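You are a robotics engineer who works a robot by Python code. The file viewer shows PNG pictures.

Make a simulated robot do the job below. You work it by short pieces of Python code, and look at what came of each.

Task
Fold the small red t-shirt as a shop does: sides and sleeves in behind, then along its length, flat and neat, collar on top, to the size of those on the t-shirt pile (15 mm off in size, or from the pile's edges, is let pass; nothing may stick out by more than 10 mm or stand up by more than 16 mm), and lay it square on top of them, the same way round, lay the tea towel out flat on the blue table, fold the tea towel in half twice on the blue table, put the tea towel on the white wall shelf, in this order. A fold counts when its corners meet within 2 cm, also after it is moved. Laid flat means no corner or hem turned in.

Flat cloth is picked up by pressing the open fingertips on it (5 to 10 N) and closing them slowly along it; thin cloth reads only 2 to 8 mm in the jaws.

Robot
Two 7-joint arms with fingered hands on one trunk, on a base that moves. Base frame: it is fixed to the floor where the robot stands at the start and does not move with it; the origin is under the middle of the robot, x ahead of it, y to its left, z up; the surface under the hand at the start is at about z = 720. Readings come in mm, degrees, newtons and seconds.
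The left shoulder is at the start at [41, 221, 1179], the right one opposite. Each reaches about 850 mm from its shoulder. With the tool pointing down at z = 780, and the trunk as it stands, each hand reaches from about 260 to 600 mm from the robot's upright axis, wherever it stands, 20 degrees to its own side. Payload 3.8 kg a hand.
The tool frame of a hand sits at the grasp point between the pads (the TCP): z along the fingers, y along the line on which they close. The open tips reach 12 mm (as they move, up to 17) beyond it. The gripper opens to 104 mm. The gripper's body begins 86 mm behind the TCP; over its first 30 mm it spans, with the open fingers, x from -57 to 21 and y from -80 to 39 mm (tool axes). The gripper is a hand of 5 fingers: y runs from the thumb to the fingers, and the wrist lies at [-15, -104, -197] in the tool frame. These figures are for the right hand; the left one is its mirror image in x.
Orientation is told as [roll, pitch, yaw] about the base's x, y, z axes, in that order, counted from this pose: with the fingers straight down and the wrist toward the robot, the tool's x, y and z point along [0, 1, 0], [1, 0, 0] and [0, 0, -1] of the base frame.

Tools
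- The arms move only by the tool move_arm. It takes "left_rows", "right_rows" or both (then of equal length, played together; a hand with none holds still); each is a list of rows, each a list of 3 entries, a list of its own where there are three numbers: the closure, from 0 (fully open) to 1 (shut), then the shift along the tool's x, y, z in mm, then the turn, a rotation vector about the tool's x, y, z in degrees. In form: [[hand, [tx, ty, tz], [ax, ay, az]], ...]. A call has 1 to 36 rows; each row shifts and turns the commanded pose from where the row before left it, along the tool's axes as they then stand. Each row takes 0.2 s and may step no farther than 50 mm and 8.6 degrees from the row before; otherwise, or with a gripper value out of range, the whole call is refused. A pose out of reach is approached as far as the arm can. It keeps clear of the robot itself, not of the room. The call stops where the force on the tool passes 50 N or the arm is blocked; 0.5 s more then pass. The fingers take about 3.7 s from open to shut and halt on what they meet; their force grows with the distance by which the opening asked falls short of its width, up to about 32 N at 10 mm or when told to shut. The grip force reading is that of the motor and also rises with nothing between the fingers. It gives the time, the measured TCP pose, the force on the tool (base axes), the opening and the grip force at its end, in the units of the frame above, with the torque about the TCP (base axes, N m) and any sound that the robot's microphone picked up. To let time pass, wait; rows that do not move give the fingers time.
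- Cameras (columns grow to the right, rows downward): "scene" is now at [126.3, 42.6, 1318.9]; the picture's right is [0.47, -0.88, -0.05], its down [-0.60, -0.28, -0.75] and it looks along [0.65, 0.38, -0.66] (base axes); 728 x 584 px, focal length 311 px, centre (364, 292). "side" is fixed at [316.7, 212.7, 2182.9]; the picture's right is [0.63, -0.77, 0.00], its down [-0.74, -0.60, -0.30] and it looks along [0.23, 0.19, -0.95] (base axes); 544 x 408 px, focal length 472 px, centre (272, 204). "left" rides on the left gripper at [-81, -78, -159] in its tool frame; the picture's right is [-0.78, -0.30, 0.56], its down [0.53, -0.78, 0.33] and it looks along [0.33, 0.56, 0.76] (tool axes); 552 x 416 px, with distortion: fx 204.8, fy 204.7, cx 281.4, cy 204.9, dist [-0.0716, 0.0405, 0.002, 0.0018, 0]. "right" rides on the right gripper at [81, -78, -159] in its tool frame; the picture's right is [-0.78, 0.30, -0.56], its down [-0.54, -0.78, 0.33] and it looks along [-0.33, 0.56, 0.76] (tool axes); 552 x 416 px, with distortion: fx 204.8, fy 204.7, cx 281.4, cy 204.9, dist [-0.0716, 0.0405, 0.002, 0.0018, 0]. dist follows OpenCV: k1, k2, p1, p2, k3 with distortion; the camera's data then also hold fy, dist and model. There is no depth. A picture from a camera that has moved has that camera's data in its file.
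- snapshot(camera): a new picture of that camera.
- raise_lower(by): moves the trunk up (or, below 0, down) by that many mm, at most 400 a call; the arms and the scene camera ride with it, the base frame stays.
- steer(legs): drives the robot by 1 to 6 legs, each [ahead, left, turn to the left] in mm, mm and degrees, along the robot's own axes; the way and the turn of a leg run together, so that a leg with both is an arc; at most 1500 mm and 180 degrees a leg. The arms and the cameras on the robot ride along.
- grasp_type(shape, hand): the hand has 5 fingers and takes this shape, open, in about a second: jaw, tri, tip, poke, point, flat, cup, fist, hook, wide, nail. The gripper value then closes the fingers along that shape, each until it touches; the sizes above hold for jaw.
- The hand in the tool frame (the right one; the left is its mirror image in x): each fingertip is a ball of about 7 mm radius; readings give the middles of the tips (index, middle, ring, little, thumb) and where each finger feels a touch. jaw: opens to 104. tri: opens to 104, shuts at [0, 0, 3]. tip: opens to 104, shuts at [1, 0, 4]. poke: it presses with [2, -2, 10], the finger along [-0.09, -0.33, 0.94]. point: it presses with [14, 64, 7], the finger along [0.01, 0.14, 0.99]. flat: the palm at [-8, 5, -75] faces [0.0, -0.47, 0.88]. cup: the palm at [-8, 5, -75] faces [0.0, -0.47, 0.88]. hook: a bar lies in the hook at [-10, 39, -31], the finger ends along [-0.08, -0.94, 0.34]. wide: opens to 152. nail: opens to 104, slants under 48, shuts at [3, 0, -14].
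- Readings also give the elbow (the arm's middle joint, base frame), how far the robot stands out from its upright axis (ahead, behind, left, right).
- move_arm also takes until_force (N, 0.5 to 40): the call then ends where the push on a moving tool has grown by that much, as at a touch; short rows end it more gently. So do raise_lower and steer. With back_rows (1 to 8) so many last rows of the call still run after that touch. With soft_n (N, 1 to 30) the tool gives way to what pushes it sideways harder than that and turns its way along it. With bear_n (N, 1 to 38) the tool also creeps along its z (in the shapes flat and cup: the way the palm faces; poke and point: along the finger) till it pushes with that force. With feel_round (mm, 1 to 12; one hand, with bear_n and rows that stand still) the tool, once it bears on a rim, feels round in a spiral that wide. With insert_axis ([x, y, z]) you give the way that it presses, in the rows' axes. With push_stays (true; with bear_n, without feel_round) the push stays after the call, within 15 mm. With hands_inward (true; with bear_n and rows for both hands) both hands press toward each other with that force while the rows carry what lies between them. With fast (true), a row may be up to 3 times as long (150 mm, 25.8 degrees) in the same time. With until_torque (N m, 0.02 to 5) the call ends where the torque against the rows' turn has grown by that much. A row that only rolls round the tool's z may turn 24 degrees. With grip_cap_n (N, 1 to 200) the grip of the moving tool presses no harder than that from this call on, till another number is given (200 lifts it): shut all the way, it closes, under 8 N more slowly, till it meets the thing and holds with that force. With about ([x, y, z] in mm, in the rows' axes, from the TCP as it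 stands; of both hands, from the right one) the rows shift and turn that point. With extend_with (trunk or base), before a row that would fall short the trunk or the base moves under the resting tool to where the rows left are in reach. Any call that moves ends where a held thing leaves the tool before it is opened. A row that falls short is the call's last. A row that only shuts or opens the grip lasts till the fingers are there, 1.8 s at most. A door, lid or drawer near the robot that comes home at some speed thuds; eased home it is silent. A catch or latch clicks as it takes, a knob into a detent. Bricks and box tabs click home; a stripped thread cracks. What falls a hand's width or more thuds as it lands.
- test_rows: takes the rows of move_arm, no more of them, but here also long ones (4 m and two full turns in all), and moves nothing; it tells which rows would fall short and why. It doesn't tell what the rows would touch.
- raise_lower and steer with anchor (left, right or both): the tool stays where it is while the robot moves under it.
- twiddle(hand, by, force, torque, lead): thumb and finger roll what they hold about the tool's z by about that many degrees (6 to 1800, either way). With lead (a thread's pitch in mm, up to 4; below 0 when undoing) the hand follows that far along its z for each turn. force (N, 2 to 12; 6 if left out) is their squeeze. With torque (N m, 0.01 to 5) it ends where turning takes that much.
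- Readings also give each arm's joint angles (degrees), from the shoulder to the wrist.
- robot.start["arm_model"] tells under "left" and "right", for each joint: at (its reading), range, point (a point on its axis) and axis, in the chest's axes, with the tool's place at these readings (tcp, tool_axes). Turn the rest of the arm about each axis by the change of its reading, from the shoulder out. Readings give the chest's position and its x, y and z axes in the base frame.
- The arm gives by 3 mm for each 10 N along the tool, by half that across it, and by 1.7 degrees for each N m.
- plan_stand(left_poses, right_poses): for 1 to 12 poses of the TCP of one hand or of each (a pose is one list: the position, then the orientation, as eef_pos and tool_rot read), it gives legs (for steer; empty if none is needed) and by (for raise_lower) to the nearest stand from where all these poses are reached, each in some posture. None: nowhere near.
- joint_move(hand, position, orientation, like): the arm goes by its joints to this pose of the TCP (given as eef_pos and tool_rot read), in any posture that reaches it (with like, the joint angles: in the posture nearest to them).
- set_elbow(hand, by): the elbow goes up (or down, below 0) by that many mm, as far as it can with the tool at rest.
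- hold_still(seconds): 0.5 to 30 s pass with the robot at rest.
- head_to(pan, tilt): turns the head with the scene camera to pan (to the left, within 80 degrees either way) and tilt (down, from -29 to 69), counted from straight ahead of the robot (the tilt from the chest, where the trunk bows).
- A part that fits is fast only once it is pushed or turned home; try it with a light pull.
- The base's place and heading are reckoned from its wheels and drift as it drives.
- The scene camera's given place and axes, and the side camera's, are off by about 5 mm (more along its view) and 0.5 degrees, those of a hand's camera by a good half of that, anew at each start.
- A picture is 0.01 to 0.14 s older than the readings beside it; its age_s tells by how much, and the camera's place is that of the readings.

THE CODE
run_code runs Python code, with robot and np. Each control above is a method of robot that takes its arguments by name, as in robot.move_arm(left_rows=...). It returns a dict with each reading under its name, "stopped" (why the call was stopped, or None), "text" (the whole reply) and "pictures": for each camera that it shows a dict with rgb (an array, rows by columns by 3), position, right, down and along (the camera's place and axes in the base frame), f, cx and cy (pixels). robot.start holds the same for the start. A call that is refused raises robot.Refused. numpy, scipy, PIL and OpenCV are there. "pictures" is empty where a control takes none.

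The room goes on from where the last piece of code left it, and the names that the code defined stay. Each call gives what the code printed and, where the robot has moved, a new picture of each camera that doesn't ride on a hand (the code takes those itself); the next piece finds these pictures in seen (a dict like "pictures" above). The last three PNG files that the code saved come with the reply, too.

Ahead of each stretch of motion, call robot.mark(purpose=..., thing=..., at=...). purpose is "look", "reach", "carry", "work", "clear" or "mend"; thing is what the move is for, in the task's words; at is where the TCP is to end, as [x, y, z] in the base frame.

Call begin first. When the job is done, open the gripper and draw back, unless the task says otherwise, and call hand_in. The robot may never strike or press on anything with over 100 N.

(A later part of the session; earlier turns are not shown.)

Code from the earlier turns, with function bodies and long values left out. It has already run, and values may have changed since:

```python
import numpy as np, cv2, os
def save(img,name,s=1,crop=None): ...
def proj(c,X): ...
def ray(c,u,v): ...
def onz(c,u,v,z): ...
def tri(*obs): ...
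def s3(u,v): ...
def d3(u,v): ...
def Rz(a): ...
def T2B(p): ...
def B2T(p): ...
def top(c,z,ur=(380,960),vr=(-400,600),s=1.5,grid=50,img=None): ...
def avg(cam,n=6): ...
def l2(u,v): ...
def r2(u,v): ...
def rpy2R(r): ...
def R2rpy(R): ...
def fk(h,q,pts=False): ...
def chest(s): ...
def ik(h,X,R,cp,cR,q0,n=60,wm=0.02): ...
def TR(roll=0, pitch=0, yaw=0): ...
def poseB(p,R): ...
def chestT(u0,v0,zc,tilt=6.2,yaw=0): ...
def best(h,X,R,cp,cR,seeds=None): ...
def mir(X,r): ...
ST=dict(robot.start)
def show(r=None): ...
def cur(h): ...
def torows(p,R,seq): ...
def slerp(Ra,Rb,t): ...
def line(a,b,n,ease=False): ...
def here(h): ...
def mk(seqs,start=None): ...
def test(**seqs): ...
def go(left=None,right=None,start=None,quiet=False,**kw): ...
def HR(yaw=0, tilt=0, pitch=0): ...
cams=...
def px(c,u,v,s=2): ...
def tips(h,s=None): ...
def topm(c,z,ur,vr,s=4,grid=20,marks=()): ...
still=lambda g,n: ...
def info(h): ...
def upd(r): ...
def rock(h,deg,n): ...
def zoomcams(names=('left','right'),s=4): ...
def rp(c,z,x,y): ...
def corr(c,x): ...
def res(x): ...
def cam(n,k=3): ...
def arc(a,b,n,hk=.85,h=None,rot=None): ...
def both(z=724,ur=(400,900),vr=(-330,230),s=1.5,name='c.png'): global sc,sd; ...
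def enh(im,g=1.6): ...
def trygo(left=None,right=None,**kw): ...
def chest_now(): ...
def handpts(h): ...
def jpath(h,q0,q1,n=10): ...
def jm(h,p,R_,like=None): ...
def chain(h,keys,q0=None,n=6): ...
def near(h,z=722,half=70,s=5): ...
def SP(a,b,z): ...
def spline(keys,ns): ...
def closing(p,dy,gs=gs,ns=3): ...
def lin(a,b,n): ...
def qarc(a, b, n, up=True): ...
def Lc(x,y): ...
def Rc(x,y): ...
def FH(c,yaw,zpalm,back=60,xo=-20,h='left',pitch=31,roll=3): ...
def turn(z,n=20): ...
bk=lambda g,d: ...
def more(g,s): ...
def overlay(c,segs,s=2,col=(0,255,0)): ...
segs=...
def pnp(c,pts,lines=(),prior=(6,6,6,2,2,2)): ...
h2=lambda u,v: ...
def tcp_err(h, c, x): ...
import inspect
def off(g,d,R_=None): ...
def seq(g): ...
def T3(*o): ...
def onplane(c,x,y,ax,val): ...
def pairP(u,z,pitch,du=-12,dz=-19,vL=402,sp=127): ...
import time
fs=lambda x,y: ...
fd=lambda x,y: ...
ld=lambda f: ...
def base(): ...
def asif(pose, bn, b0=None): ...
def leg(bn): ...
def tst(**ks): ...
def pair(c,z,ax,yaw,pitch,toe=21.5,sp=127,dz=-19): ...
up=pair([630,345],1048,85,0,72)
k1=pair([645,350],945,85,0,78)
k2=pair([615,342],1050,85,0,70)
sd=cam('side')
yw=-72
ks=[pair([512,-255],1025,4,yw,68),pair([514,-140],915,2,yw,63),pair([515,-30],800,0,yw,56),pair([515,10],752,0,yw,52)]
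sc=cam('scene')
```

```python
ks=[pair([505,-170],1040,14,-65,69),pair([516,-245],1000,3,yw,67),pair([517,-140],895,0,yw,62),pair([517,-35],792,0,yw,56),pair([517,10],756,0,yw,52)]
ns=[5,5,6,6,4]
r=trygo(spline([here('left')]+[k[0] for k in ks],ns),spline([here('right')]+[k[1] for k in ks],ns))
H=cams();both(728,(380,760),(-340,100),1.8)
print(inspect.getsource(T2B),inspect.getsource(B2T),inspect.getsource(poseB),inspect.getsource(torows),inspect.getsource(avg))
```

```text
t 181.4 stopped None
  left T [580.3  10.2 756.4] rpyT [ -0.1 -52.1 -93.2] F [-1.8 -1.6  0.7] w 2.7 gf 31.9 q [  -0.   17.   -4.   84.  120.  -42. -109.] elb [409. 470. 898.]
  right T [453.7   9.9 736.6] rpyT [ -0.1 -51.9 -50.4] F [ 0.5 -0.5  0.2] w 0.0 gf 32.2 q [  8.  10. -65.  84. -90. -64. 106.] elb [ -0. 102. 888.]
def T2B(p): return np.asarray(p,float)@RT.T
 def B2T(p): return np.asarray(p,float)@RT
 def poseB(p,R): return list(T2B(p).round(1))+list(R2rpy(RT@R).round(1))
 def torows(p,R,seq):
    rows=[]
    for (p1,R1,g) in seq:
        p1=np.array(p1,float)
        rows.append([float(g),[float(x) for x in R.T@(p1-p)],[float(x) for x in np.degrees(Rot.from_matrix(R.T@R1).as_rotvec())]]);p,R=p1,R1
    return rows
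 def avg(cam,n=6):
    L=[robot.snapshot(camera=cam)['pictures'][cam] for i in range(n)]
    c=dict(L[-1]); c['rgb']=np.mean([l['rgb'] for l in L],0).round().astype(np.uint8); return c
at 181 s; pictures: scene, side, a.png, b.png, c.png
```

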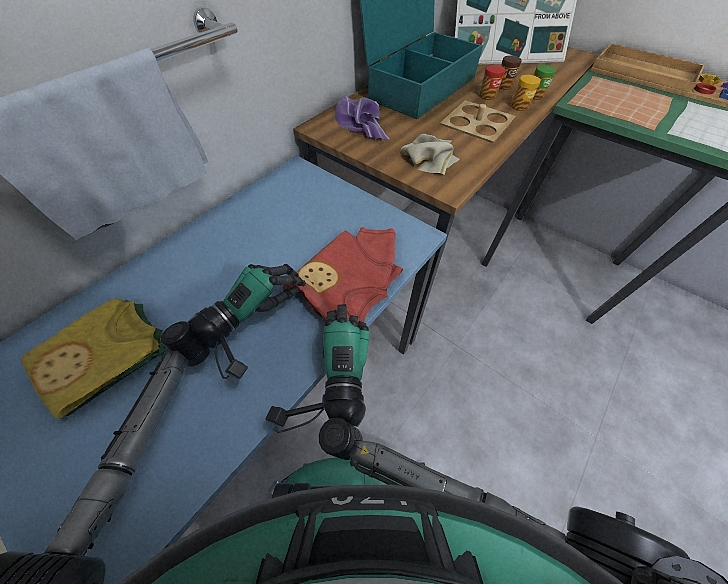

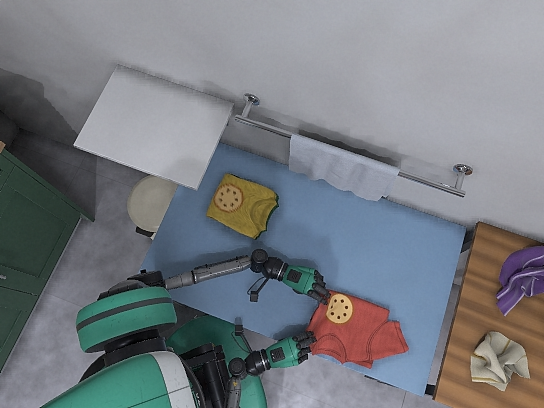

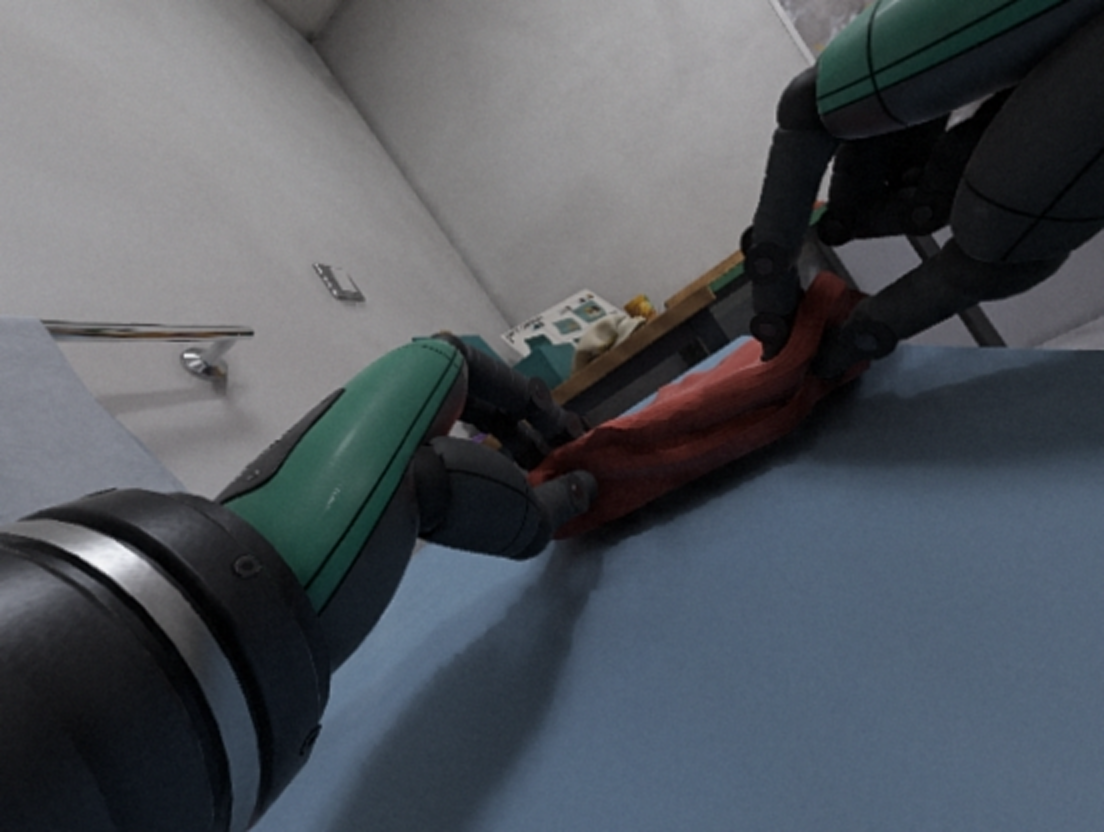

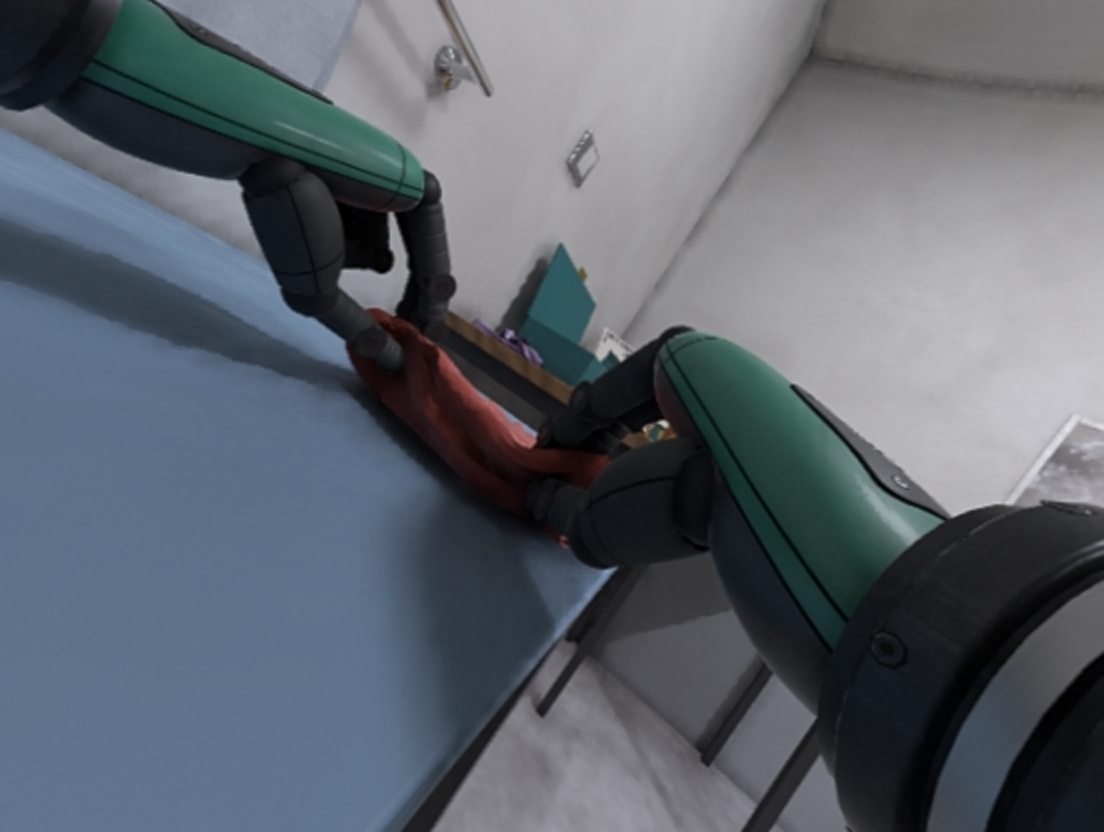

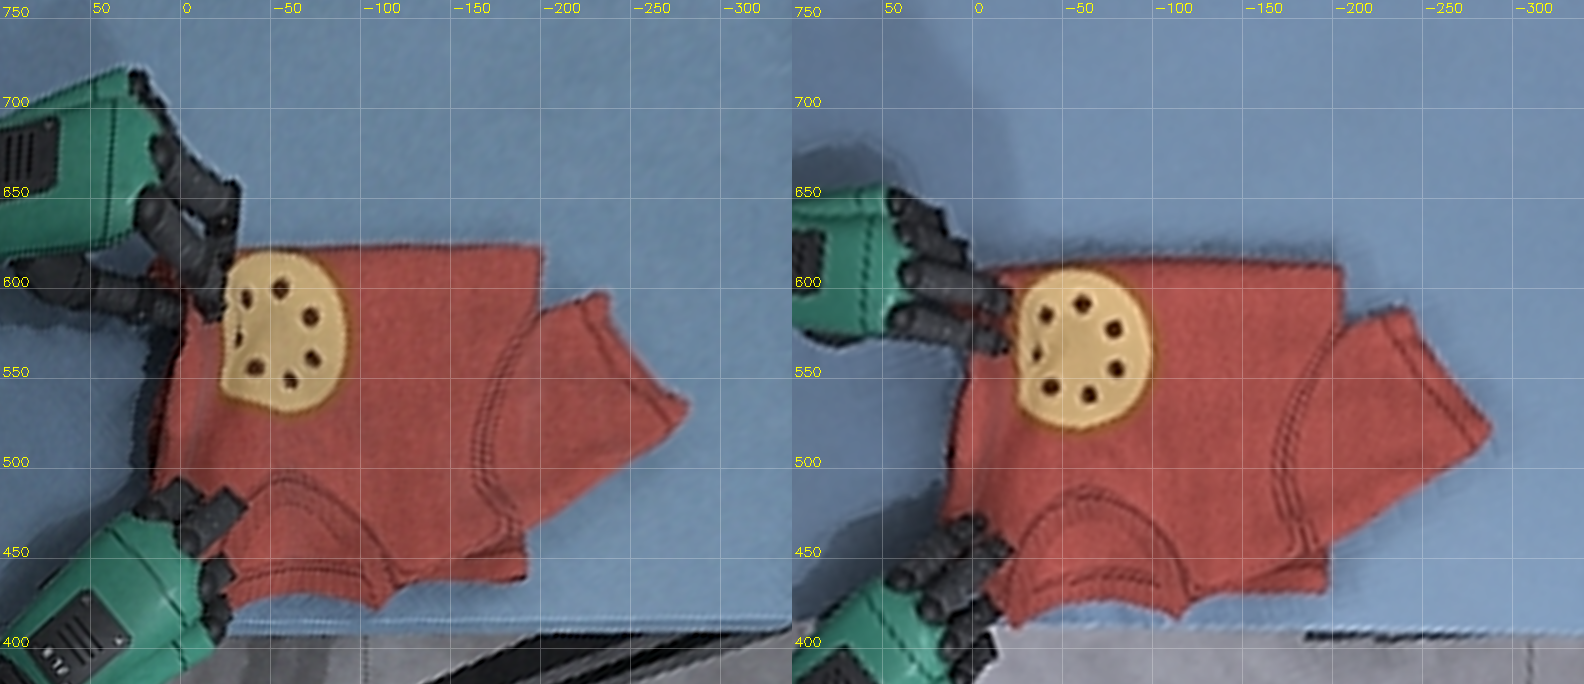

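```python
def release(h,d0,back,up,g=.72,n=(3,3,4,4),Rend=None,gend=None):
    a=here(h);p=a[0]+np.array(d0,float);R_=a[1];y=R_[:,1];z=R_[:,2];zh=np.r_[z[:2],0];zh/=np.linalg.norm(zh)
    w=104*(1-g);k1=(p,R_,1);k2=(p+y*(w/2-2),R_,g);k3=(k2[0]-zh*back,R_,g);k4=(k3[0]-zh*15+[0,0,up],R_ if Rend is None else Rend,g if gend is None else gend)
    s=line(a,k1,n[0],True)+[(k1[0]*(1-t)+k2[0]*t,R_,round(1-(1-g)*t,3)) for t in (np.arange(1,n[1]+1)/n[1])]+spline([k2,k3,k4],n[2:])
    return s
sL=release('left',[6,10,-10],38,60);sR=release('right',[8,10,-9],34,75)
print(sL[-1][0],sR[-1][0])
robot.mark(purpose='clear',thing='small red t-shirt',at=[float(x) for x in T2B(sL[-1][0])])
r=trygo(sL,sR)
if r: H=cams();both(728,(380,760),(-340,100),1.8)
```

```text
[588.92134736  65.38982299 816.31089611] [435.46202194  51.76479993 812.48390388]
NOT MOVED: right hand would fall short: row 9 (row 9: the arm would meet the robot's body; short by 10.0 mm and 0.0 degrees; another posture of the arm reaches the last pose; with extend_with the robot looks for a place from which the rows are in reach)
left fingertips at the last pose, as now bent (base frame): [[527.0, 243.0, 822.0], [546.0, 253.0, 820.0], [544.0, 315.0, 853.0], [554.0, 323.0, 855.0], [528.0, 257.0, 811.0]]
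right fingertips at the last pose, as now bent (base frame): [[406.0, 195.0, 817.0], [395.0, 181.0, 816.0], [335.0, 199.0, 850.0], [324.0, 191.0, 851.0], [393.0, 195.0, 807.0]]
at 181 s; pictures: scene, side
```

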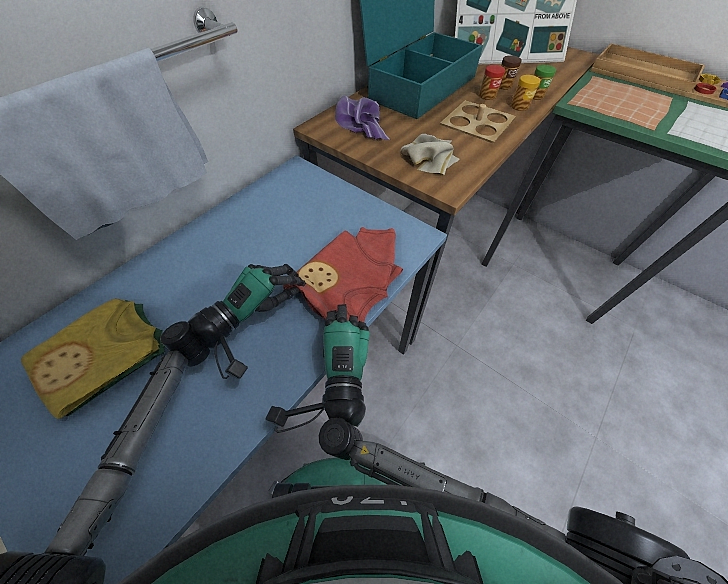

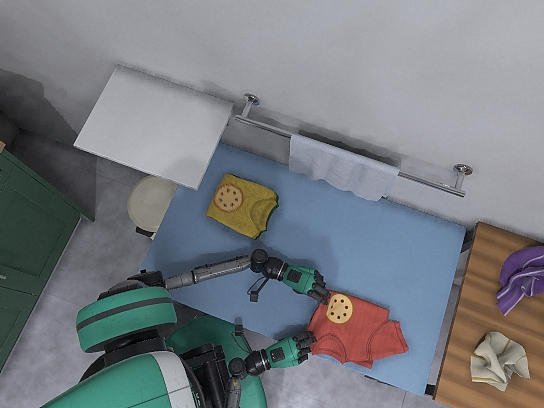

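```python
def release(h,d0,back,up,g=.72,n=(3,3,4,4),R3=None,Rend=None,gend=None,back2=15):
    a=here(h);p=a[0]+np.array(d0,float);R_=a[1];y=R_[:,1];z=R_[:,2];zh=np.r_[z[:2],0];zh/=np.linalg.norm(zh)
    w=104*(1-g);k1=(p,R_,1);k2=(p+y*(w/2-2),R_,g);k3=(k2[0]-zh*back,R_ if R3 is None else R3,g);k4=(k3[0]-zh*back2+[0,0,up],k3[1] if Rend is None else Rend,g if gend is None else gend)
    return line(a,k1,n[0],True)+[(k1[0]*(1-t)+k2[0]*t,R_,round(1-(1-g)*t,3)) for t in (np.arange(1,n[1]+1)/n[1])]+spline([k2,k3,k4],n[2:])
sL=release('left',[6,4,-10],38,65,Rend=HR(-90,0,35),back2=5);sR=release('right',[8,4,-9],32,85,R3=HR(-50,0,43),Rend=HR(-45,0,22),back2=-5)
r=trygo(sL,sR)
if r: H=cams();both(728,(380,760),(-340,100),1.8)
```

```text
t 184.7 stopped None
  left T [589.1  49.3 821. ] rpyT [  0.1 -34.7 -90.3] F [-0.8 -1.5  0.7] w 29.6 gf 0.0 q [ -2.  54. -20. 111.  94. -13. -51.] elb [528. 559. 999.]
  right T [449.2  28.3 822.3] rpyT [  0.2 -21.8 -45. ] F [0.  0.6 0.2] w 31.6 gf 0.1 q [  6.   9. -54. 117. -40. -70.  51.] elb [ -0. 108. 887.]
at 185 s; pictures: scene, side, a.png, b.png, c.png
```

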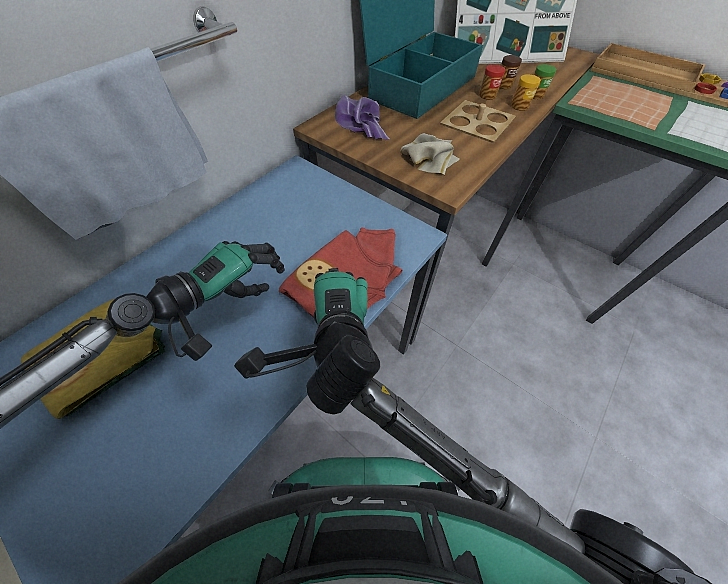

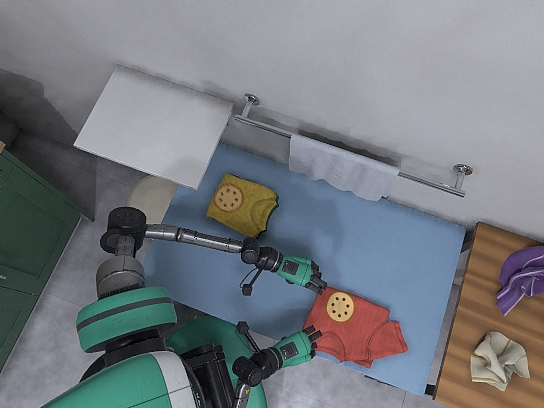

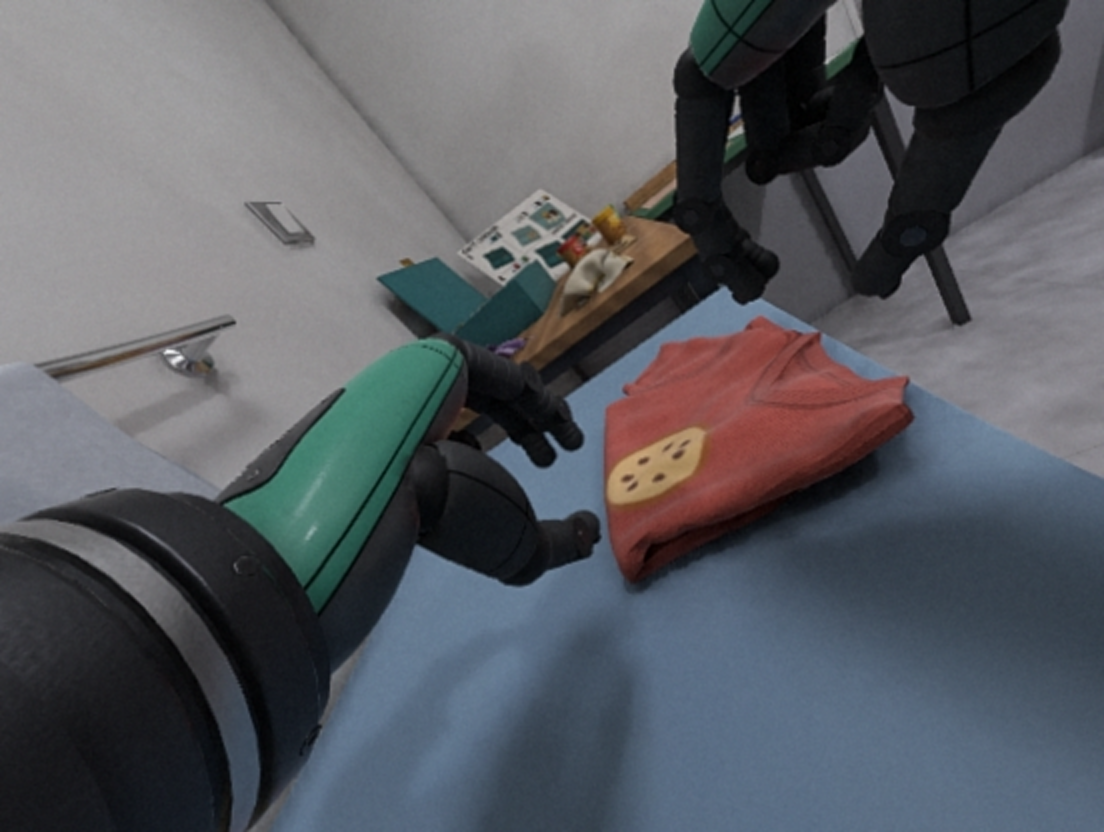

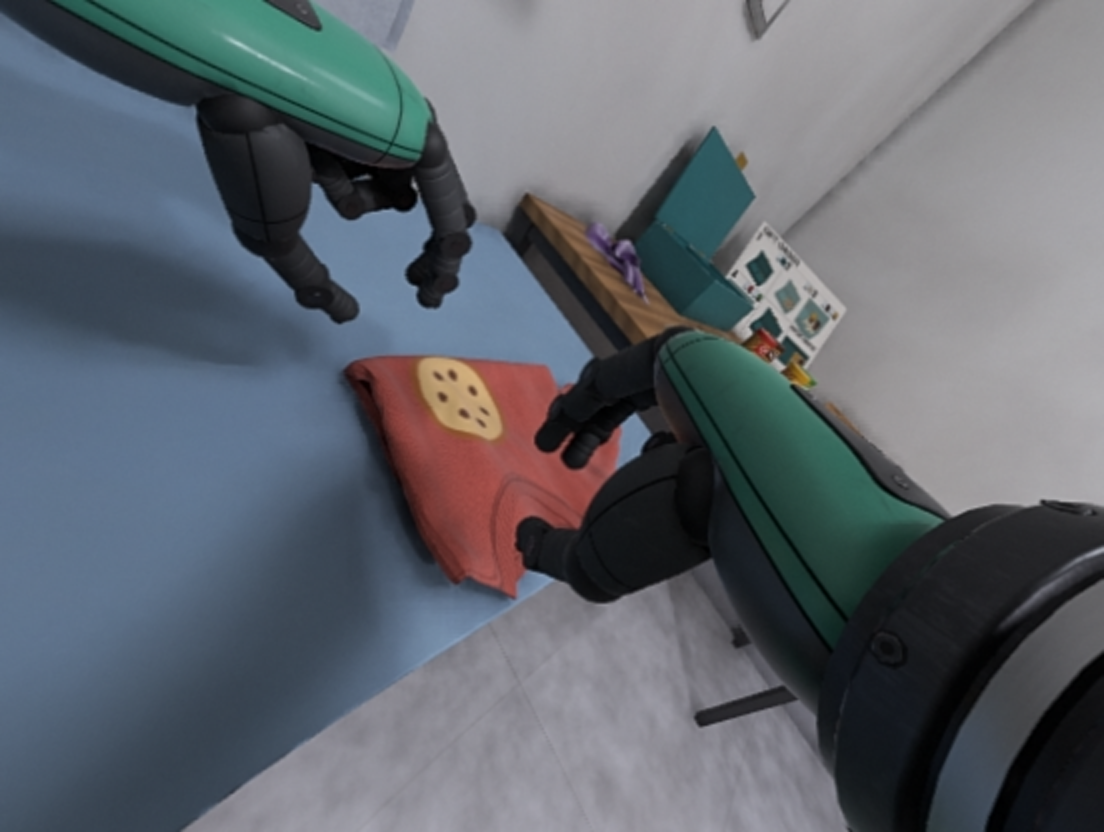

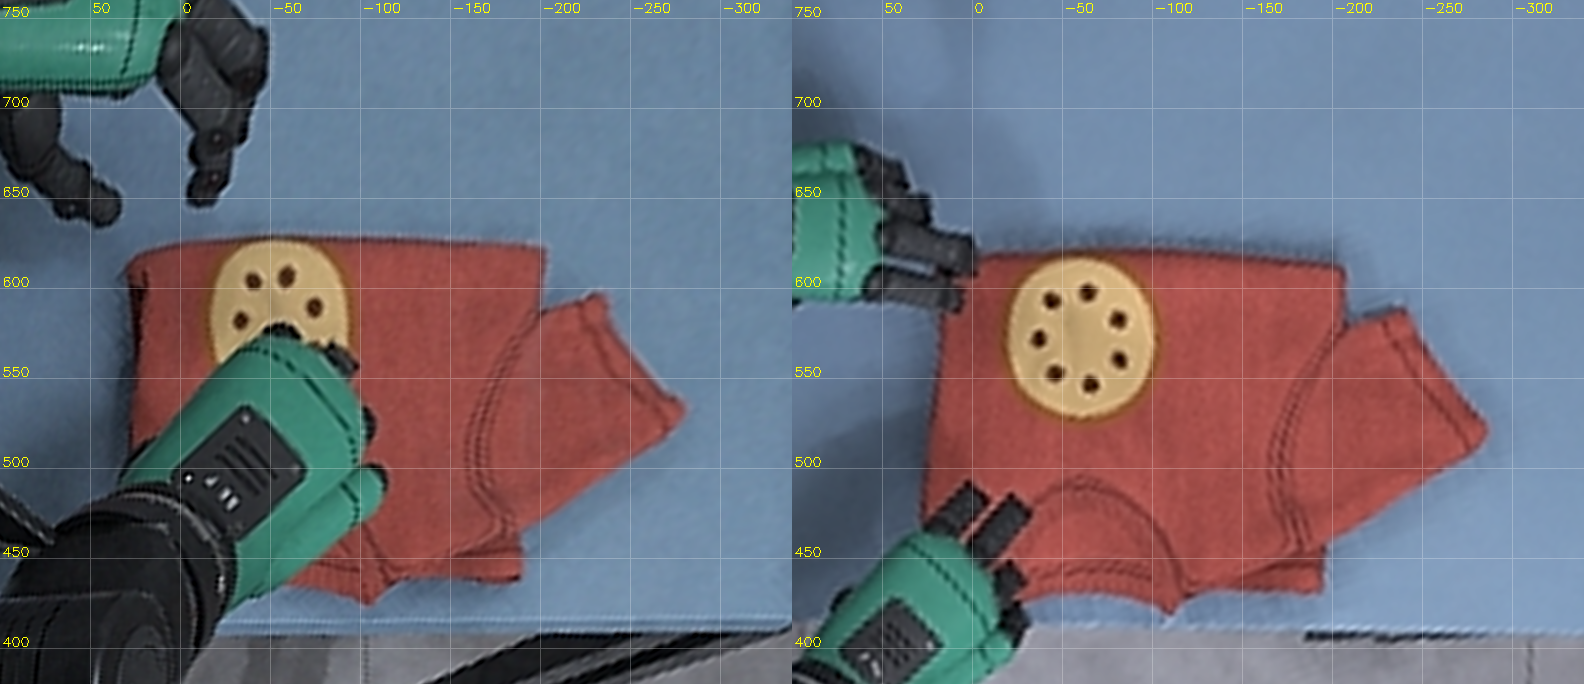

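```python
def leg(bn):
    b=base();d=Rz(np.radians(-b[2]))@np.r_[np.array(bn[:2])-b[:2],0];th=np.radians(bn[2]-b[2])
    if abs(th)>1e-3: d=Rz(-th/2)@d*(th/2)/np.sin(th/2)
    return [float(round(d[0])),float(round(d[1])),float(round(bn[2]-b[2],1))]
def tstb(steps,n=3):
    # steps: list of (stand, left pose, right pose)
    L=[asif(s[1],s[0]) for s in steps];R_=[asif(s[2],s[0]) for s in steps]
    sq={h:sum([line(a,b,n) for a,b in zip([here(h)]+k[:-1],k)],[]) for h,k in (('left',L),('right',R_))}
    t=robot.test_rows(**mk(sq))['text'];return '\n'.join(l[:330] for l in t.split('\n') if 'fingertips' not in l)
P_=lambda p,*a,g=.73:(np.array(p,float),HR(*a),g)
for b1,b2 in [((70,-110,0),(215,-110,0)),((100,-110,0),(220,-110,0)),((40,-110,0),(215,-110,0))]:
    st=[(b1,P_([450,30,810],-70,20),P_([480,-200,810],40,-10,10)),(b1,P_([430,-8,740],-86,40),P_([502,-228,732],92,-40)),
        (b1,P_([520,-8,890],-84,22),P_([540,-228,825],90,-20)),(b2,P_([520+b2[0]-b1[0],-8,890],-84,22),P_([540+b2[0]-b1[0],-228,825],90,-20)),
        (b2,P_([812,-8,770],-72,-10),P_([730,-228,745],85,25))]
    print(b1,b2,tstb(st))
print(leg((70,-110,0)))
```

```text
(70, -110, 0) (215, -110, 0) every row is in reach
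(100, -110, 0) (220, -110, 0) every row is in reach
(40, -110, 0) (215, -110, 0) every row is in reach
[102.0, -423.0, 50.5]
at 185 s; pictures: scene, side
```

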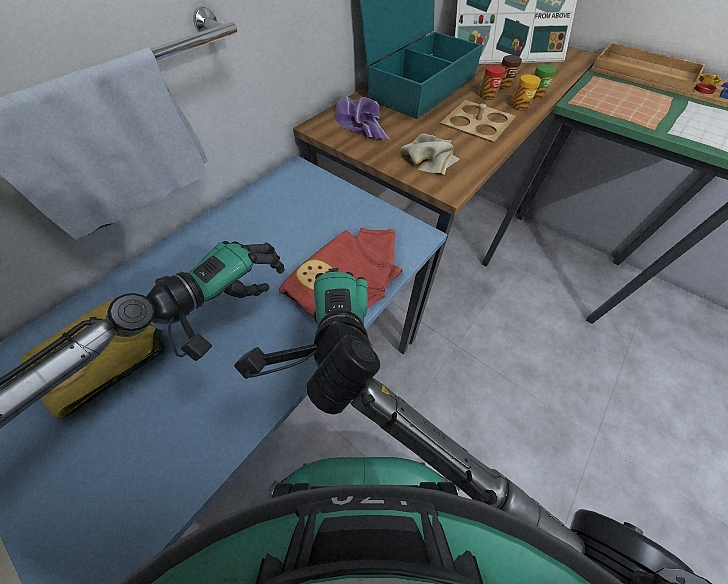

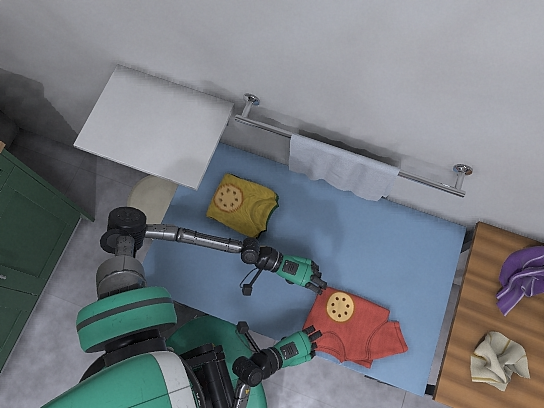

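```python
sc=cam('scene',10)
save(sc['rgb'],'a.png',7,(320,80,500,190));save(sc['rgb'],'b.png',7,(548,35,728,165));save(sc['rgb'],'c.png',5,(0,30,240,250))
print([B2T(onz(sc,*p,800)).round() for p in [(568,104),(597,76),(672,96),(655,130)]])
```

```text
[array([  389., -1022.,   800.]), array([  380., -1291.,   800.]), array([  143., -1295.,   800.]), array([  139., -1031.,   800.])]
at 185 s; pictures: a.png, b.png, c.png
```

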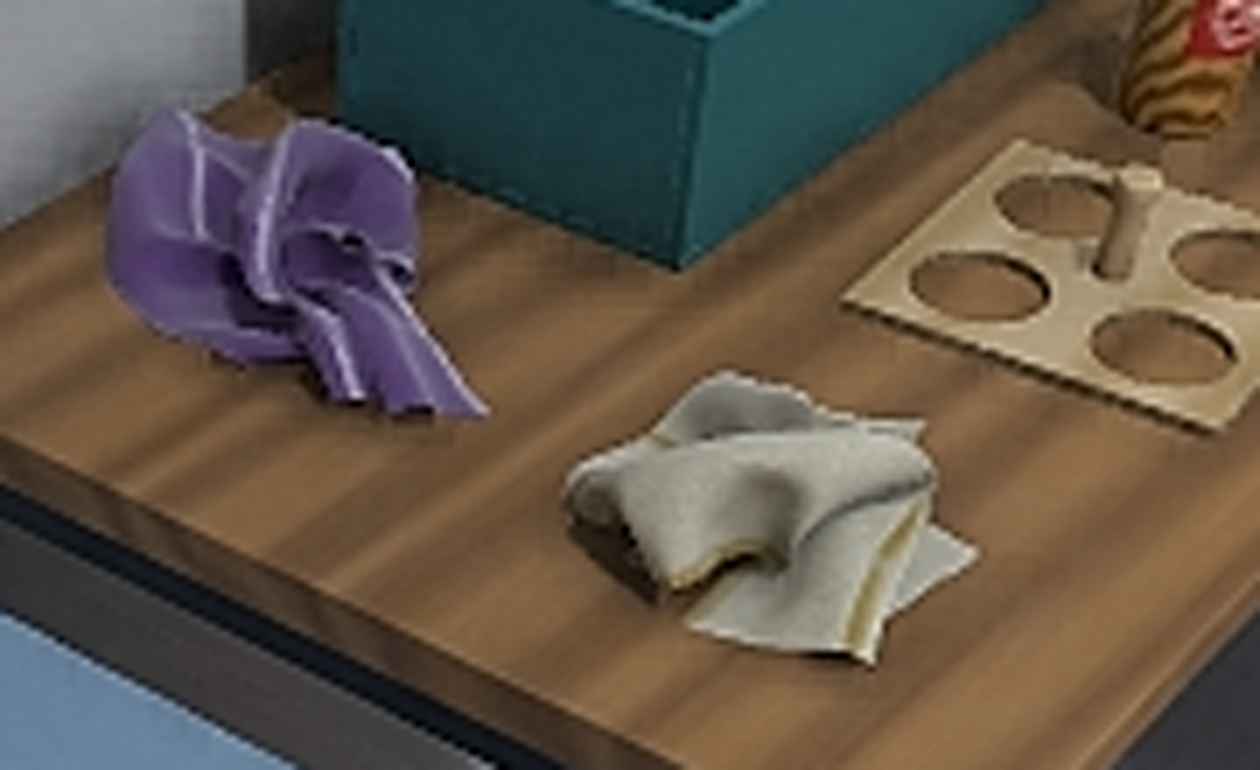

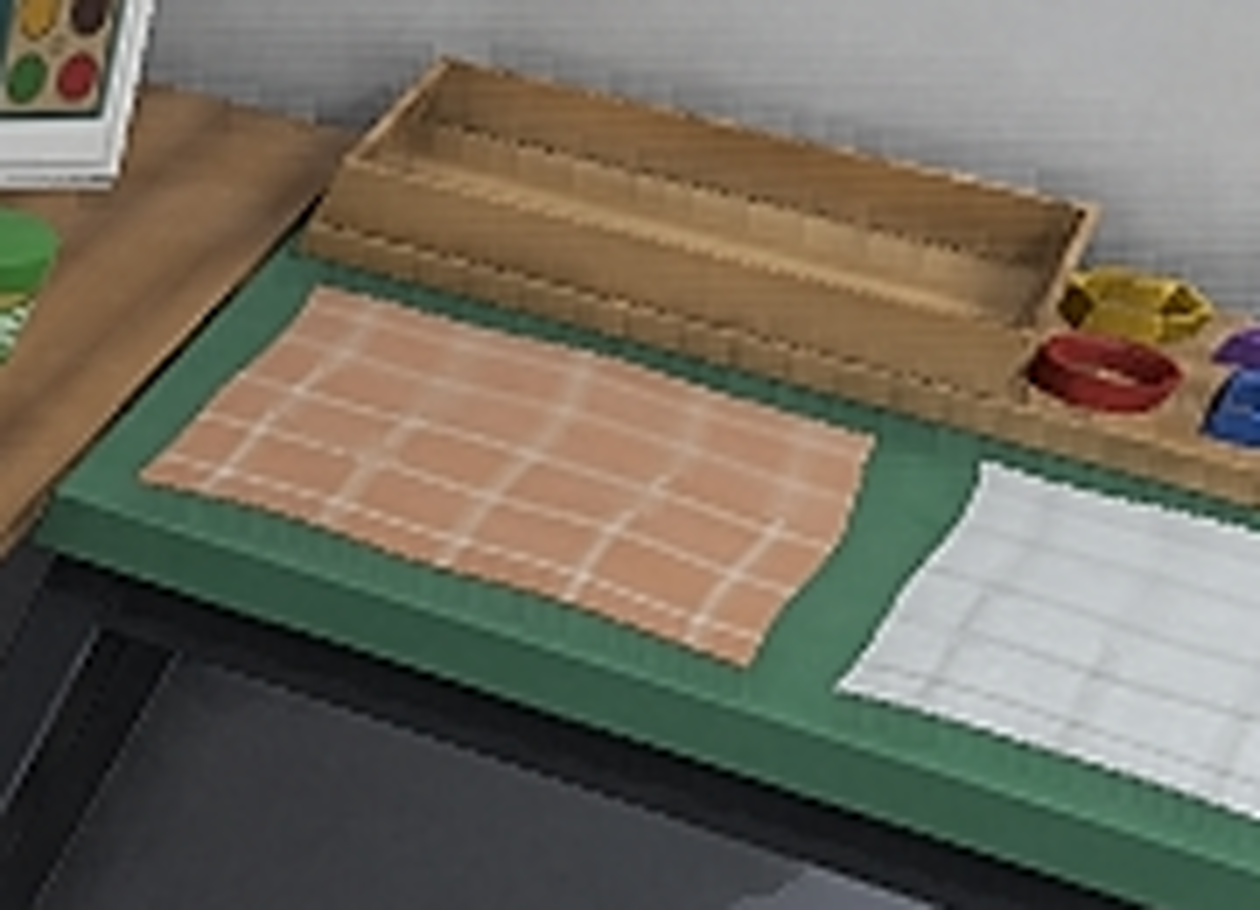

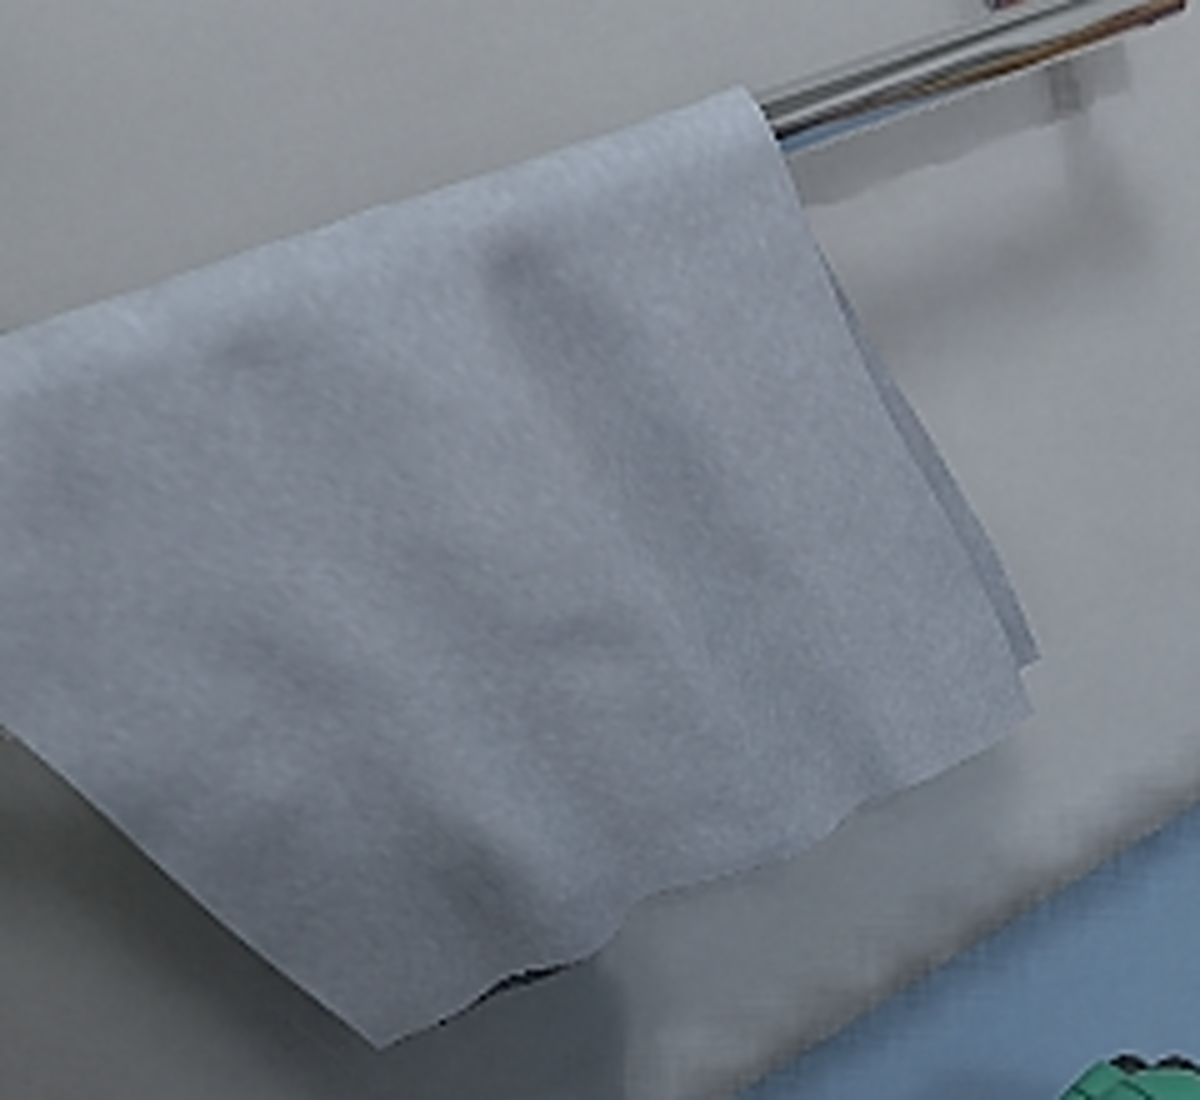

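```python
save(sc['rgb'],'a.png',9,(445,0,590,75))
Hh={n:avg(n,12) for n in ('left','right')}
save(enh(Hh['left']['rgb'],1.3),'b.png',12,(220,85,320,160));save(enh(Hh['right']['rgb'],1.3),'c.png',12,(345,100,435,195))
```

```text
at 185 s; pictures: a.png, b.png, c.png
```

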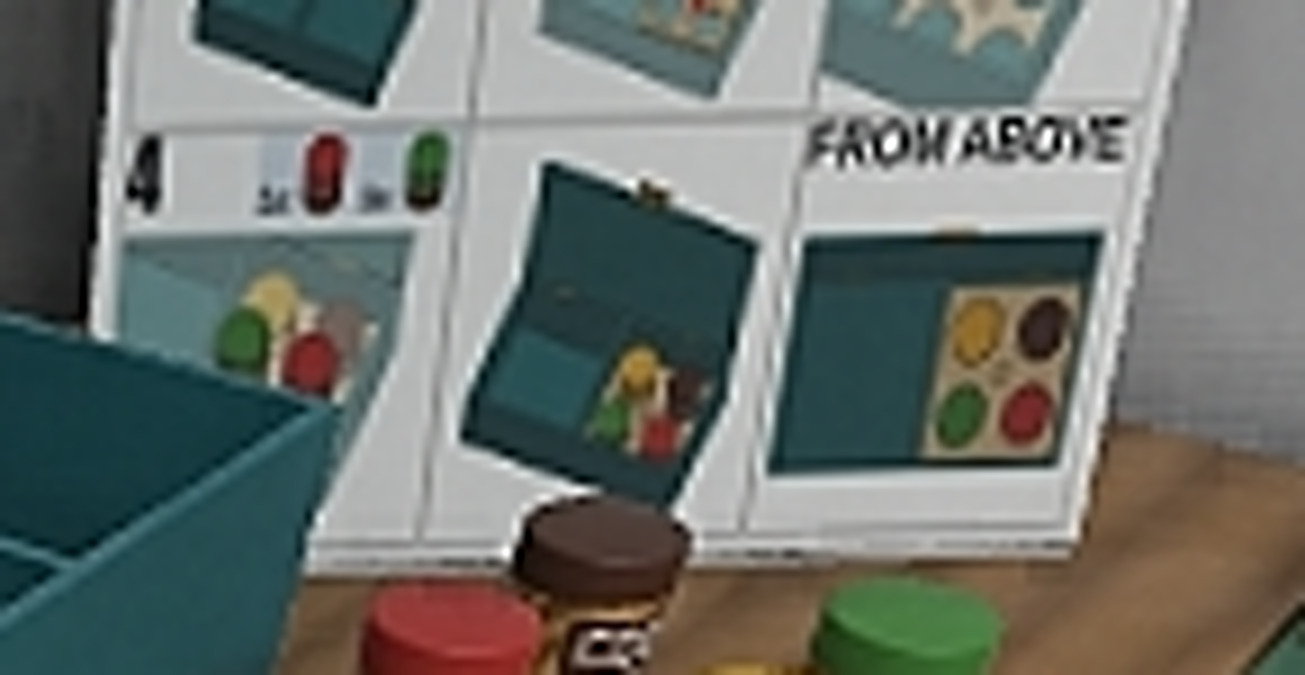

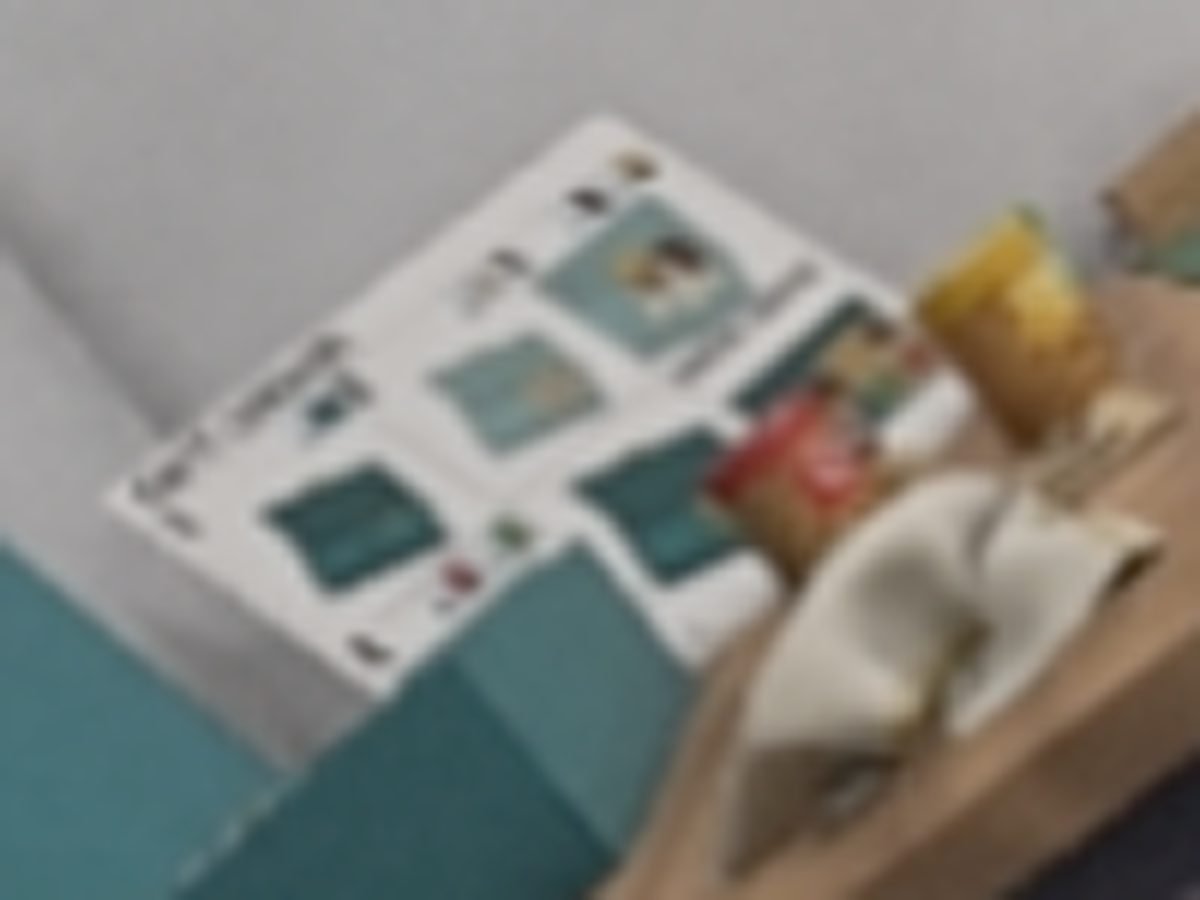

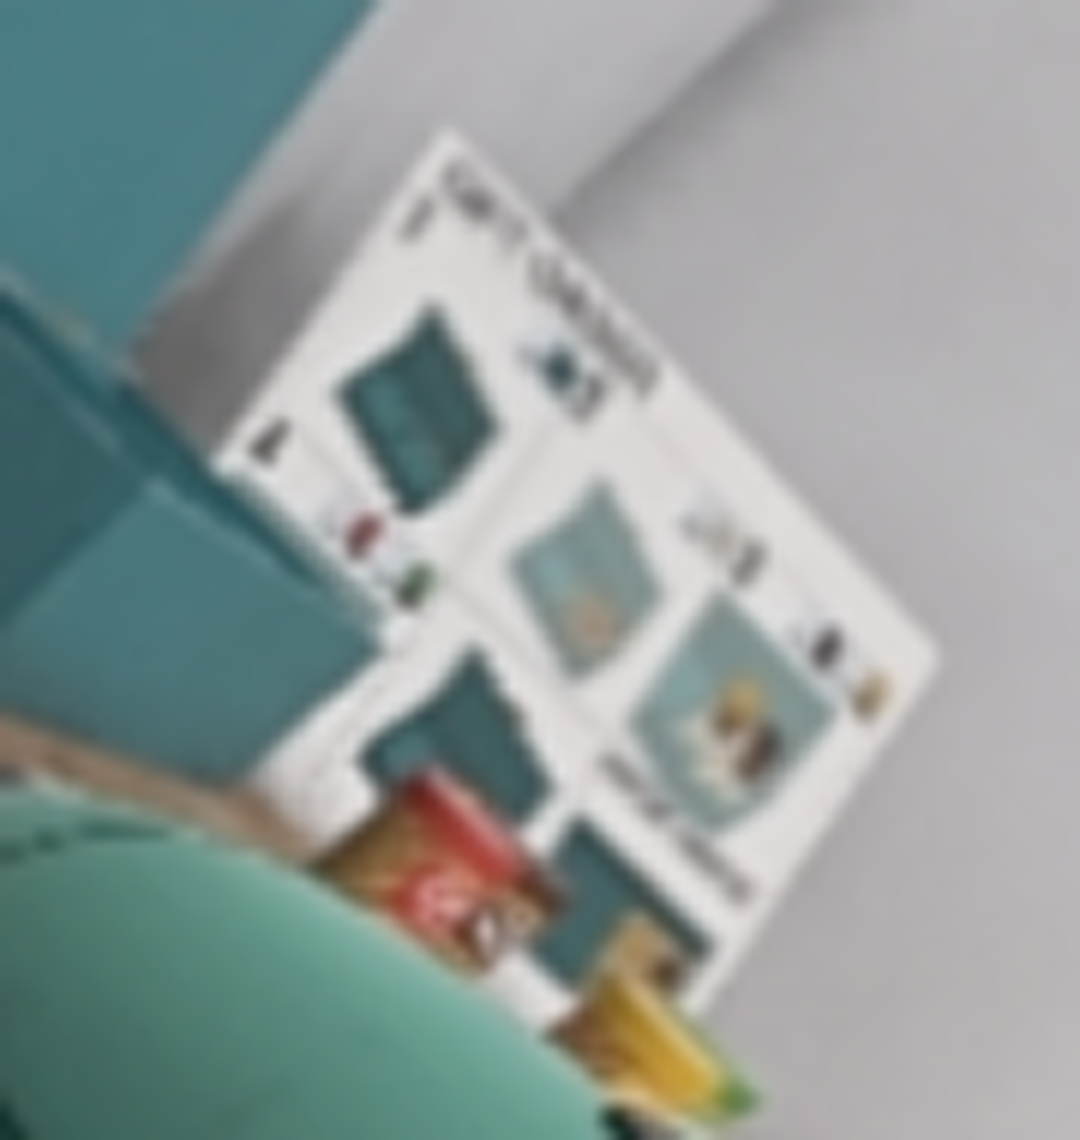

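```python
robot.mark(purpose='mend',thing='small red t-shirt: open the length fold to refold the right side',at=[float(x) for x in T2B([430,-8,735])])
r=upd(robot.steer(legs=[leg((100,-110,0))]));show();print(base())
sc=cam('scene',6);save(overlay(sc,segs),'a.png')
```

```text
t 187.8 stopped None
  left T [573.8  82.2 820.7] rpyT [ -0.  -34.7 -39.9] F [ 0.4 -1.4  0.6] w 29.6 gf 0.1 q [ -2.  54. -20. 111.  94. -14. -51.] elb [142. 359. 998.]
  right T [500.8 -38.4 822.2] rpyT [  0.1 -22.    5.3] F [-0.3  0.2 -0.3] w 31.6 gf 0.0 q [  6.   9. -54. 116. -40. -70.  51.] elb [ 153. -333.  887.]
[ 98.00874788 -90.16022038   0.        ]
at 188 s; pictures: scene, side, a.png
```

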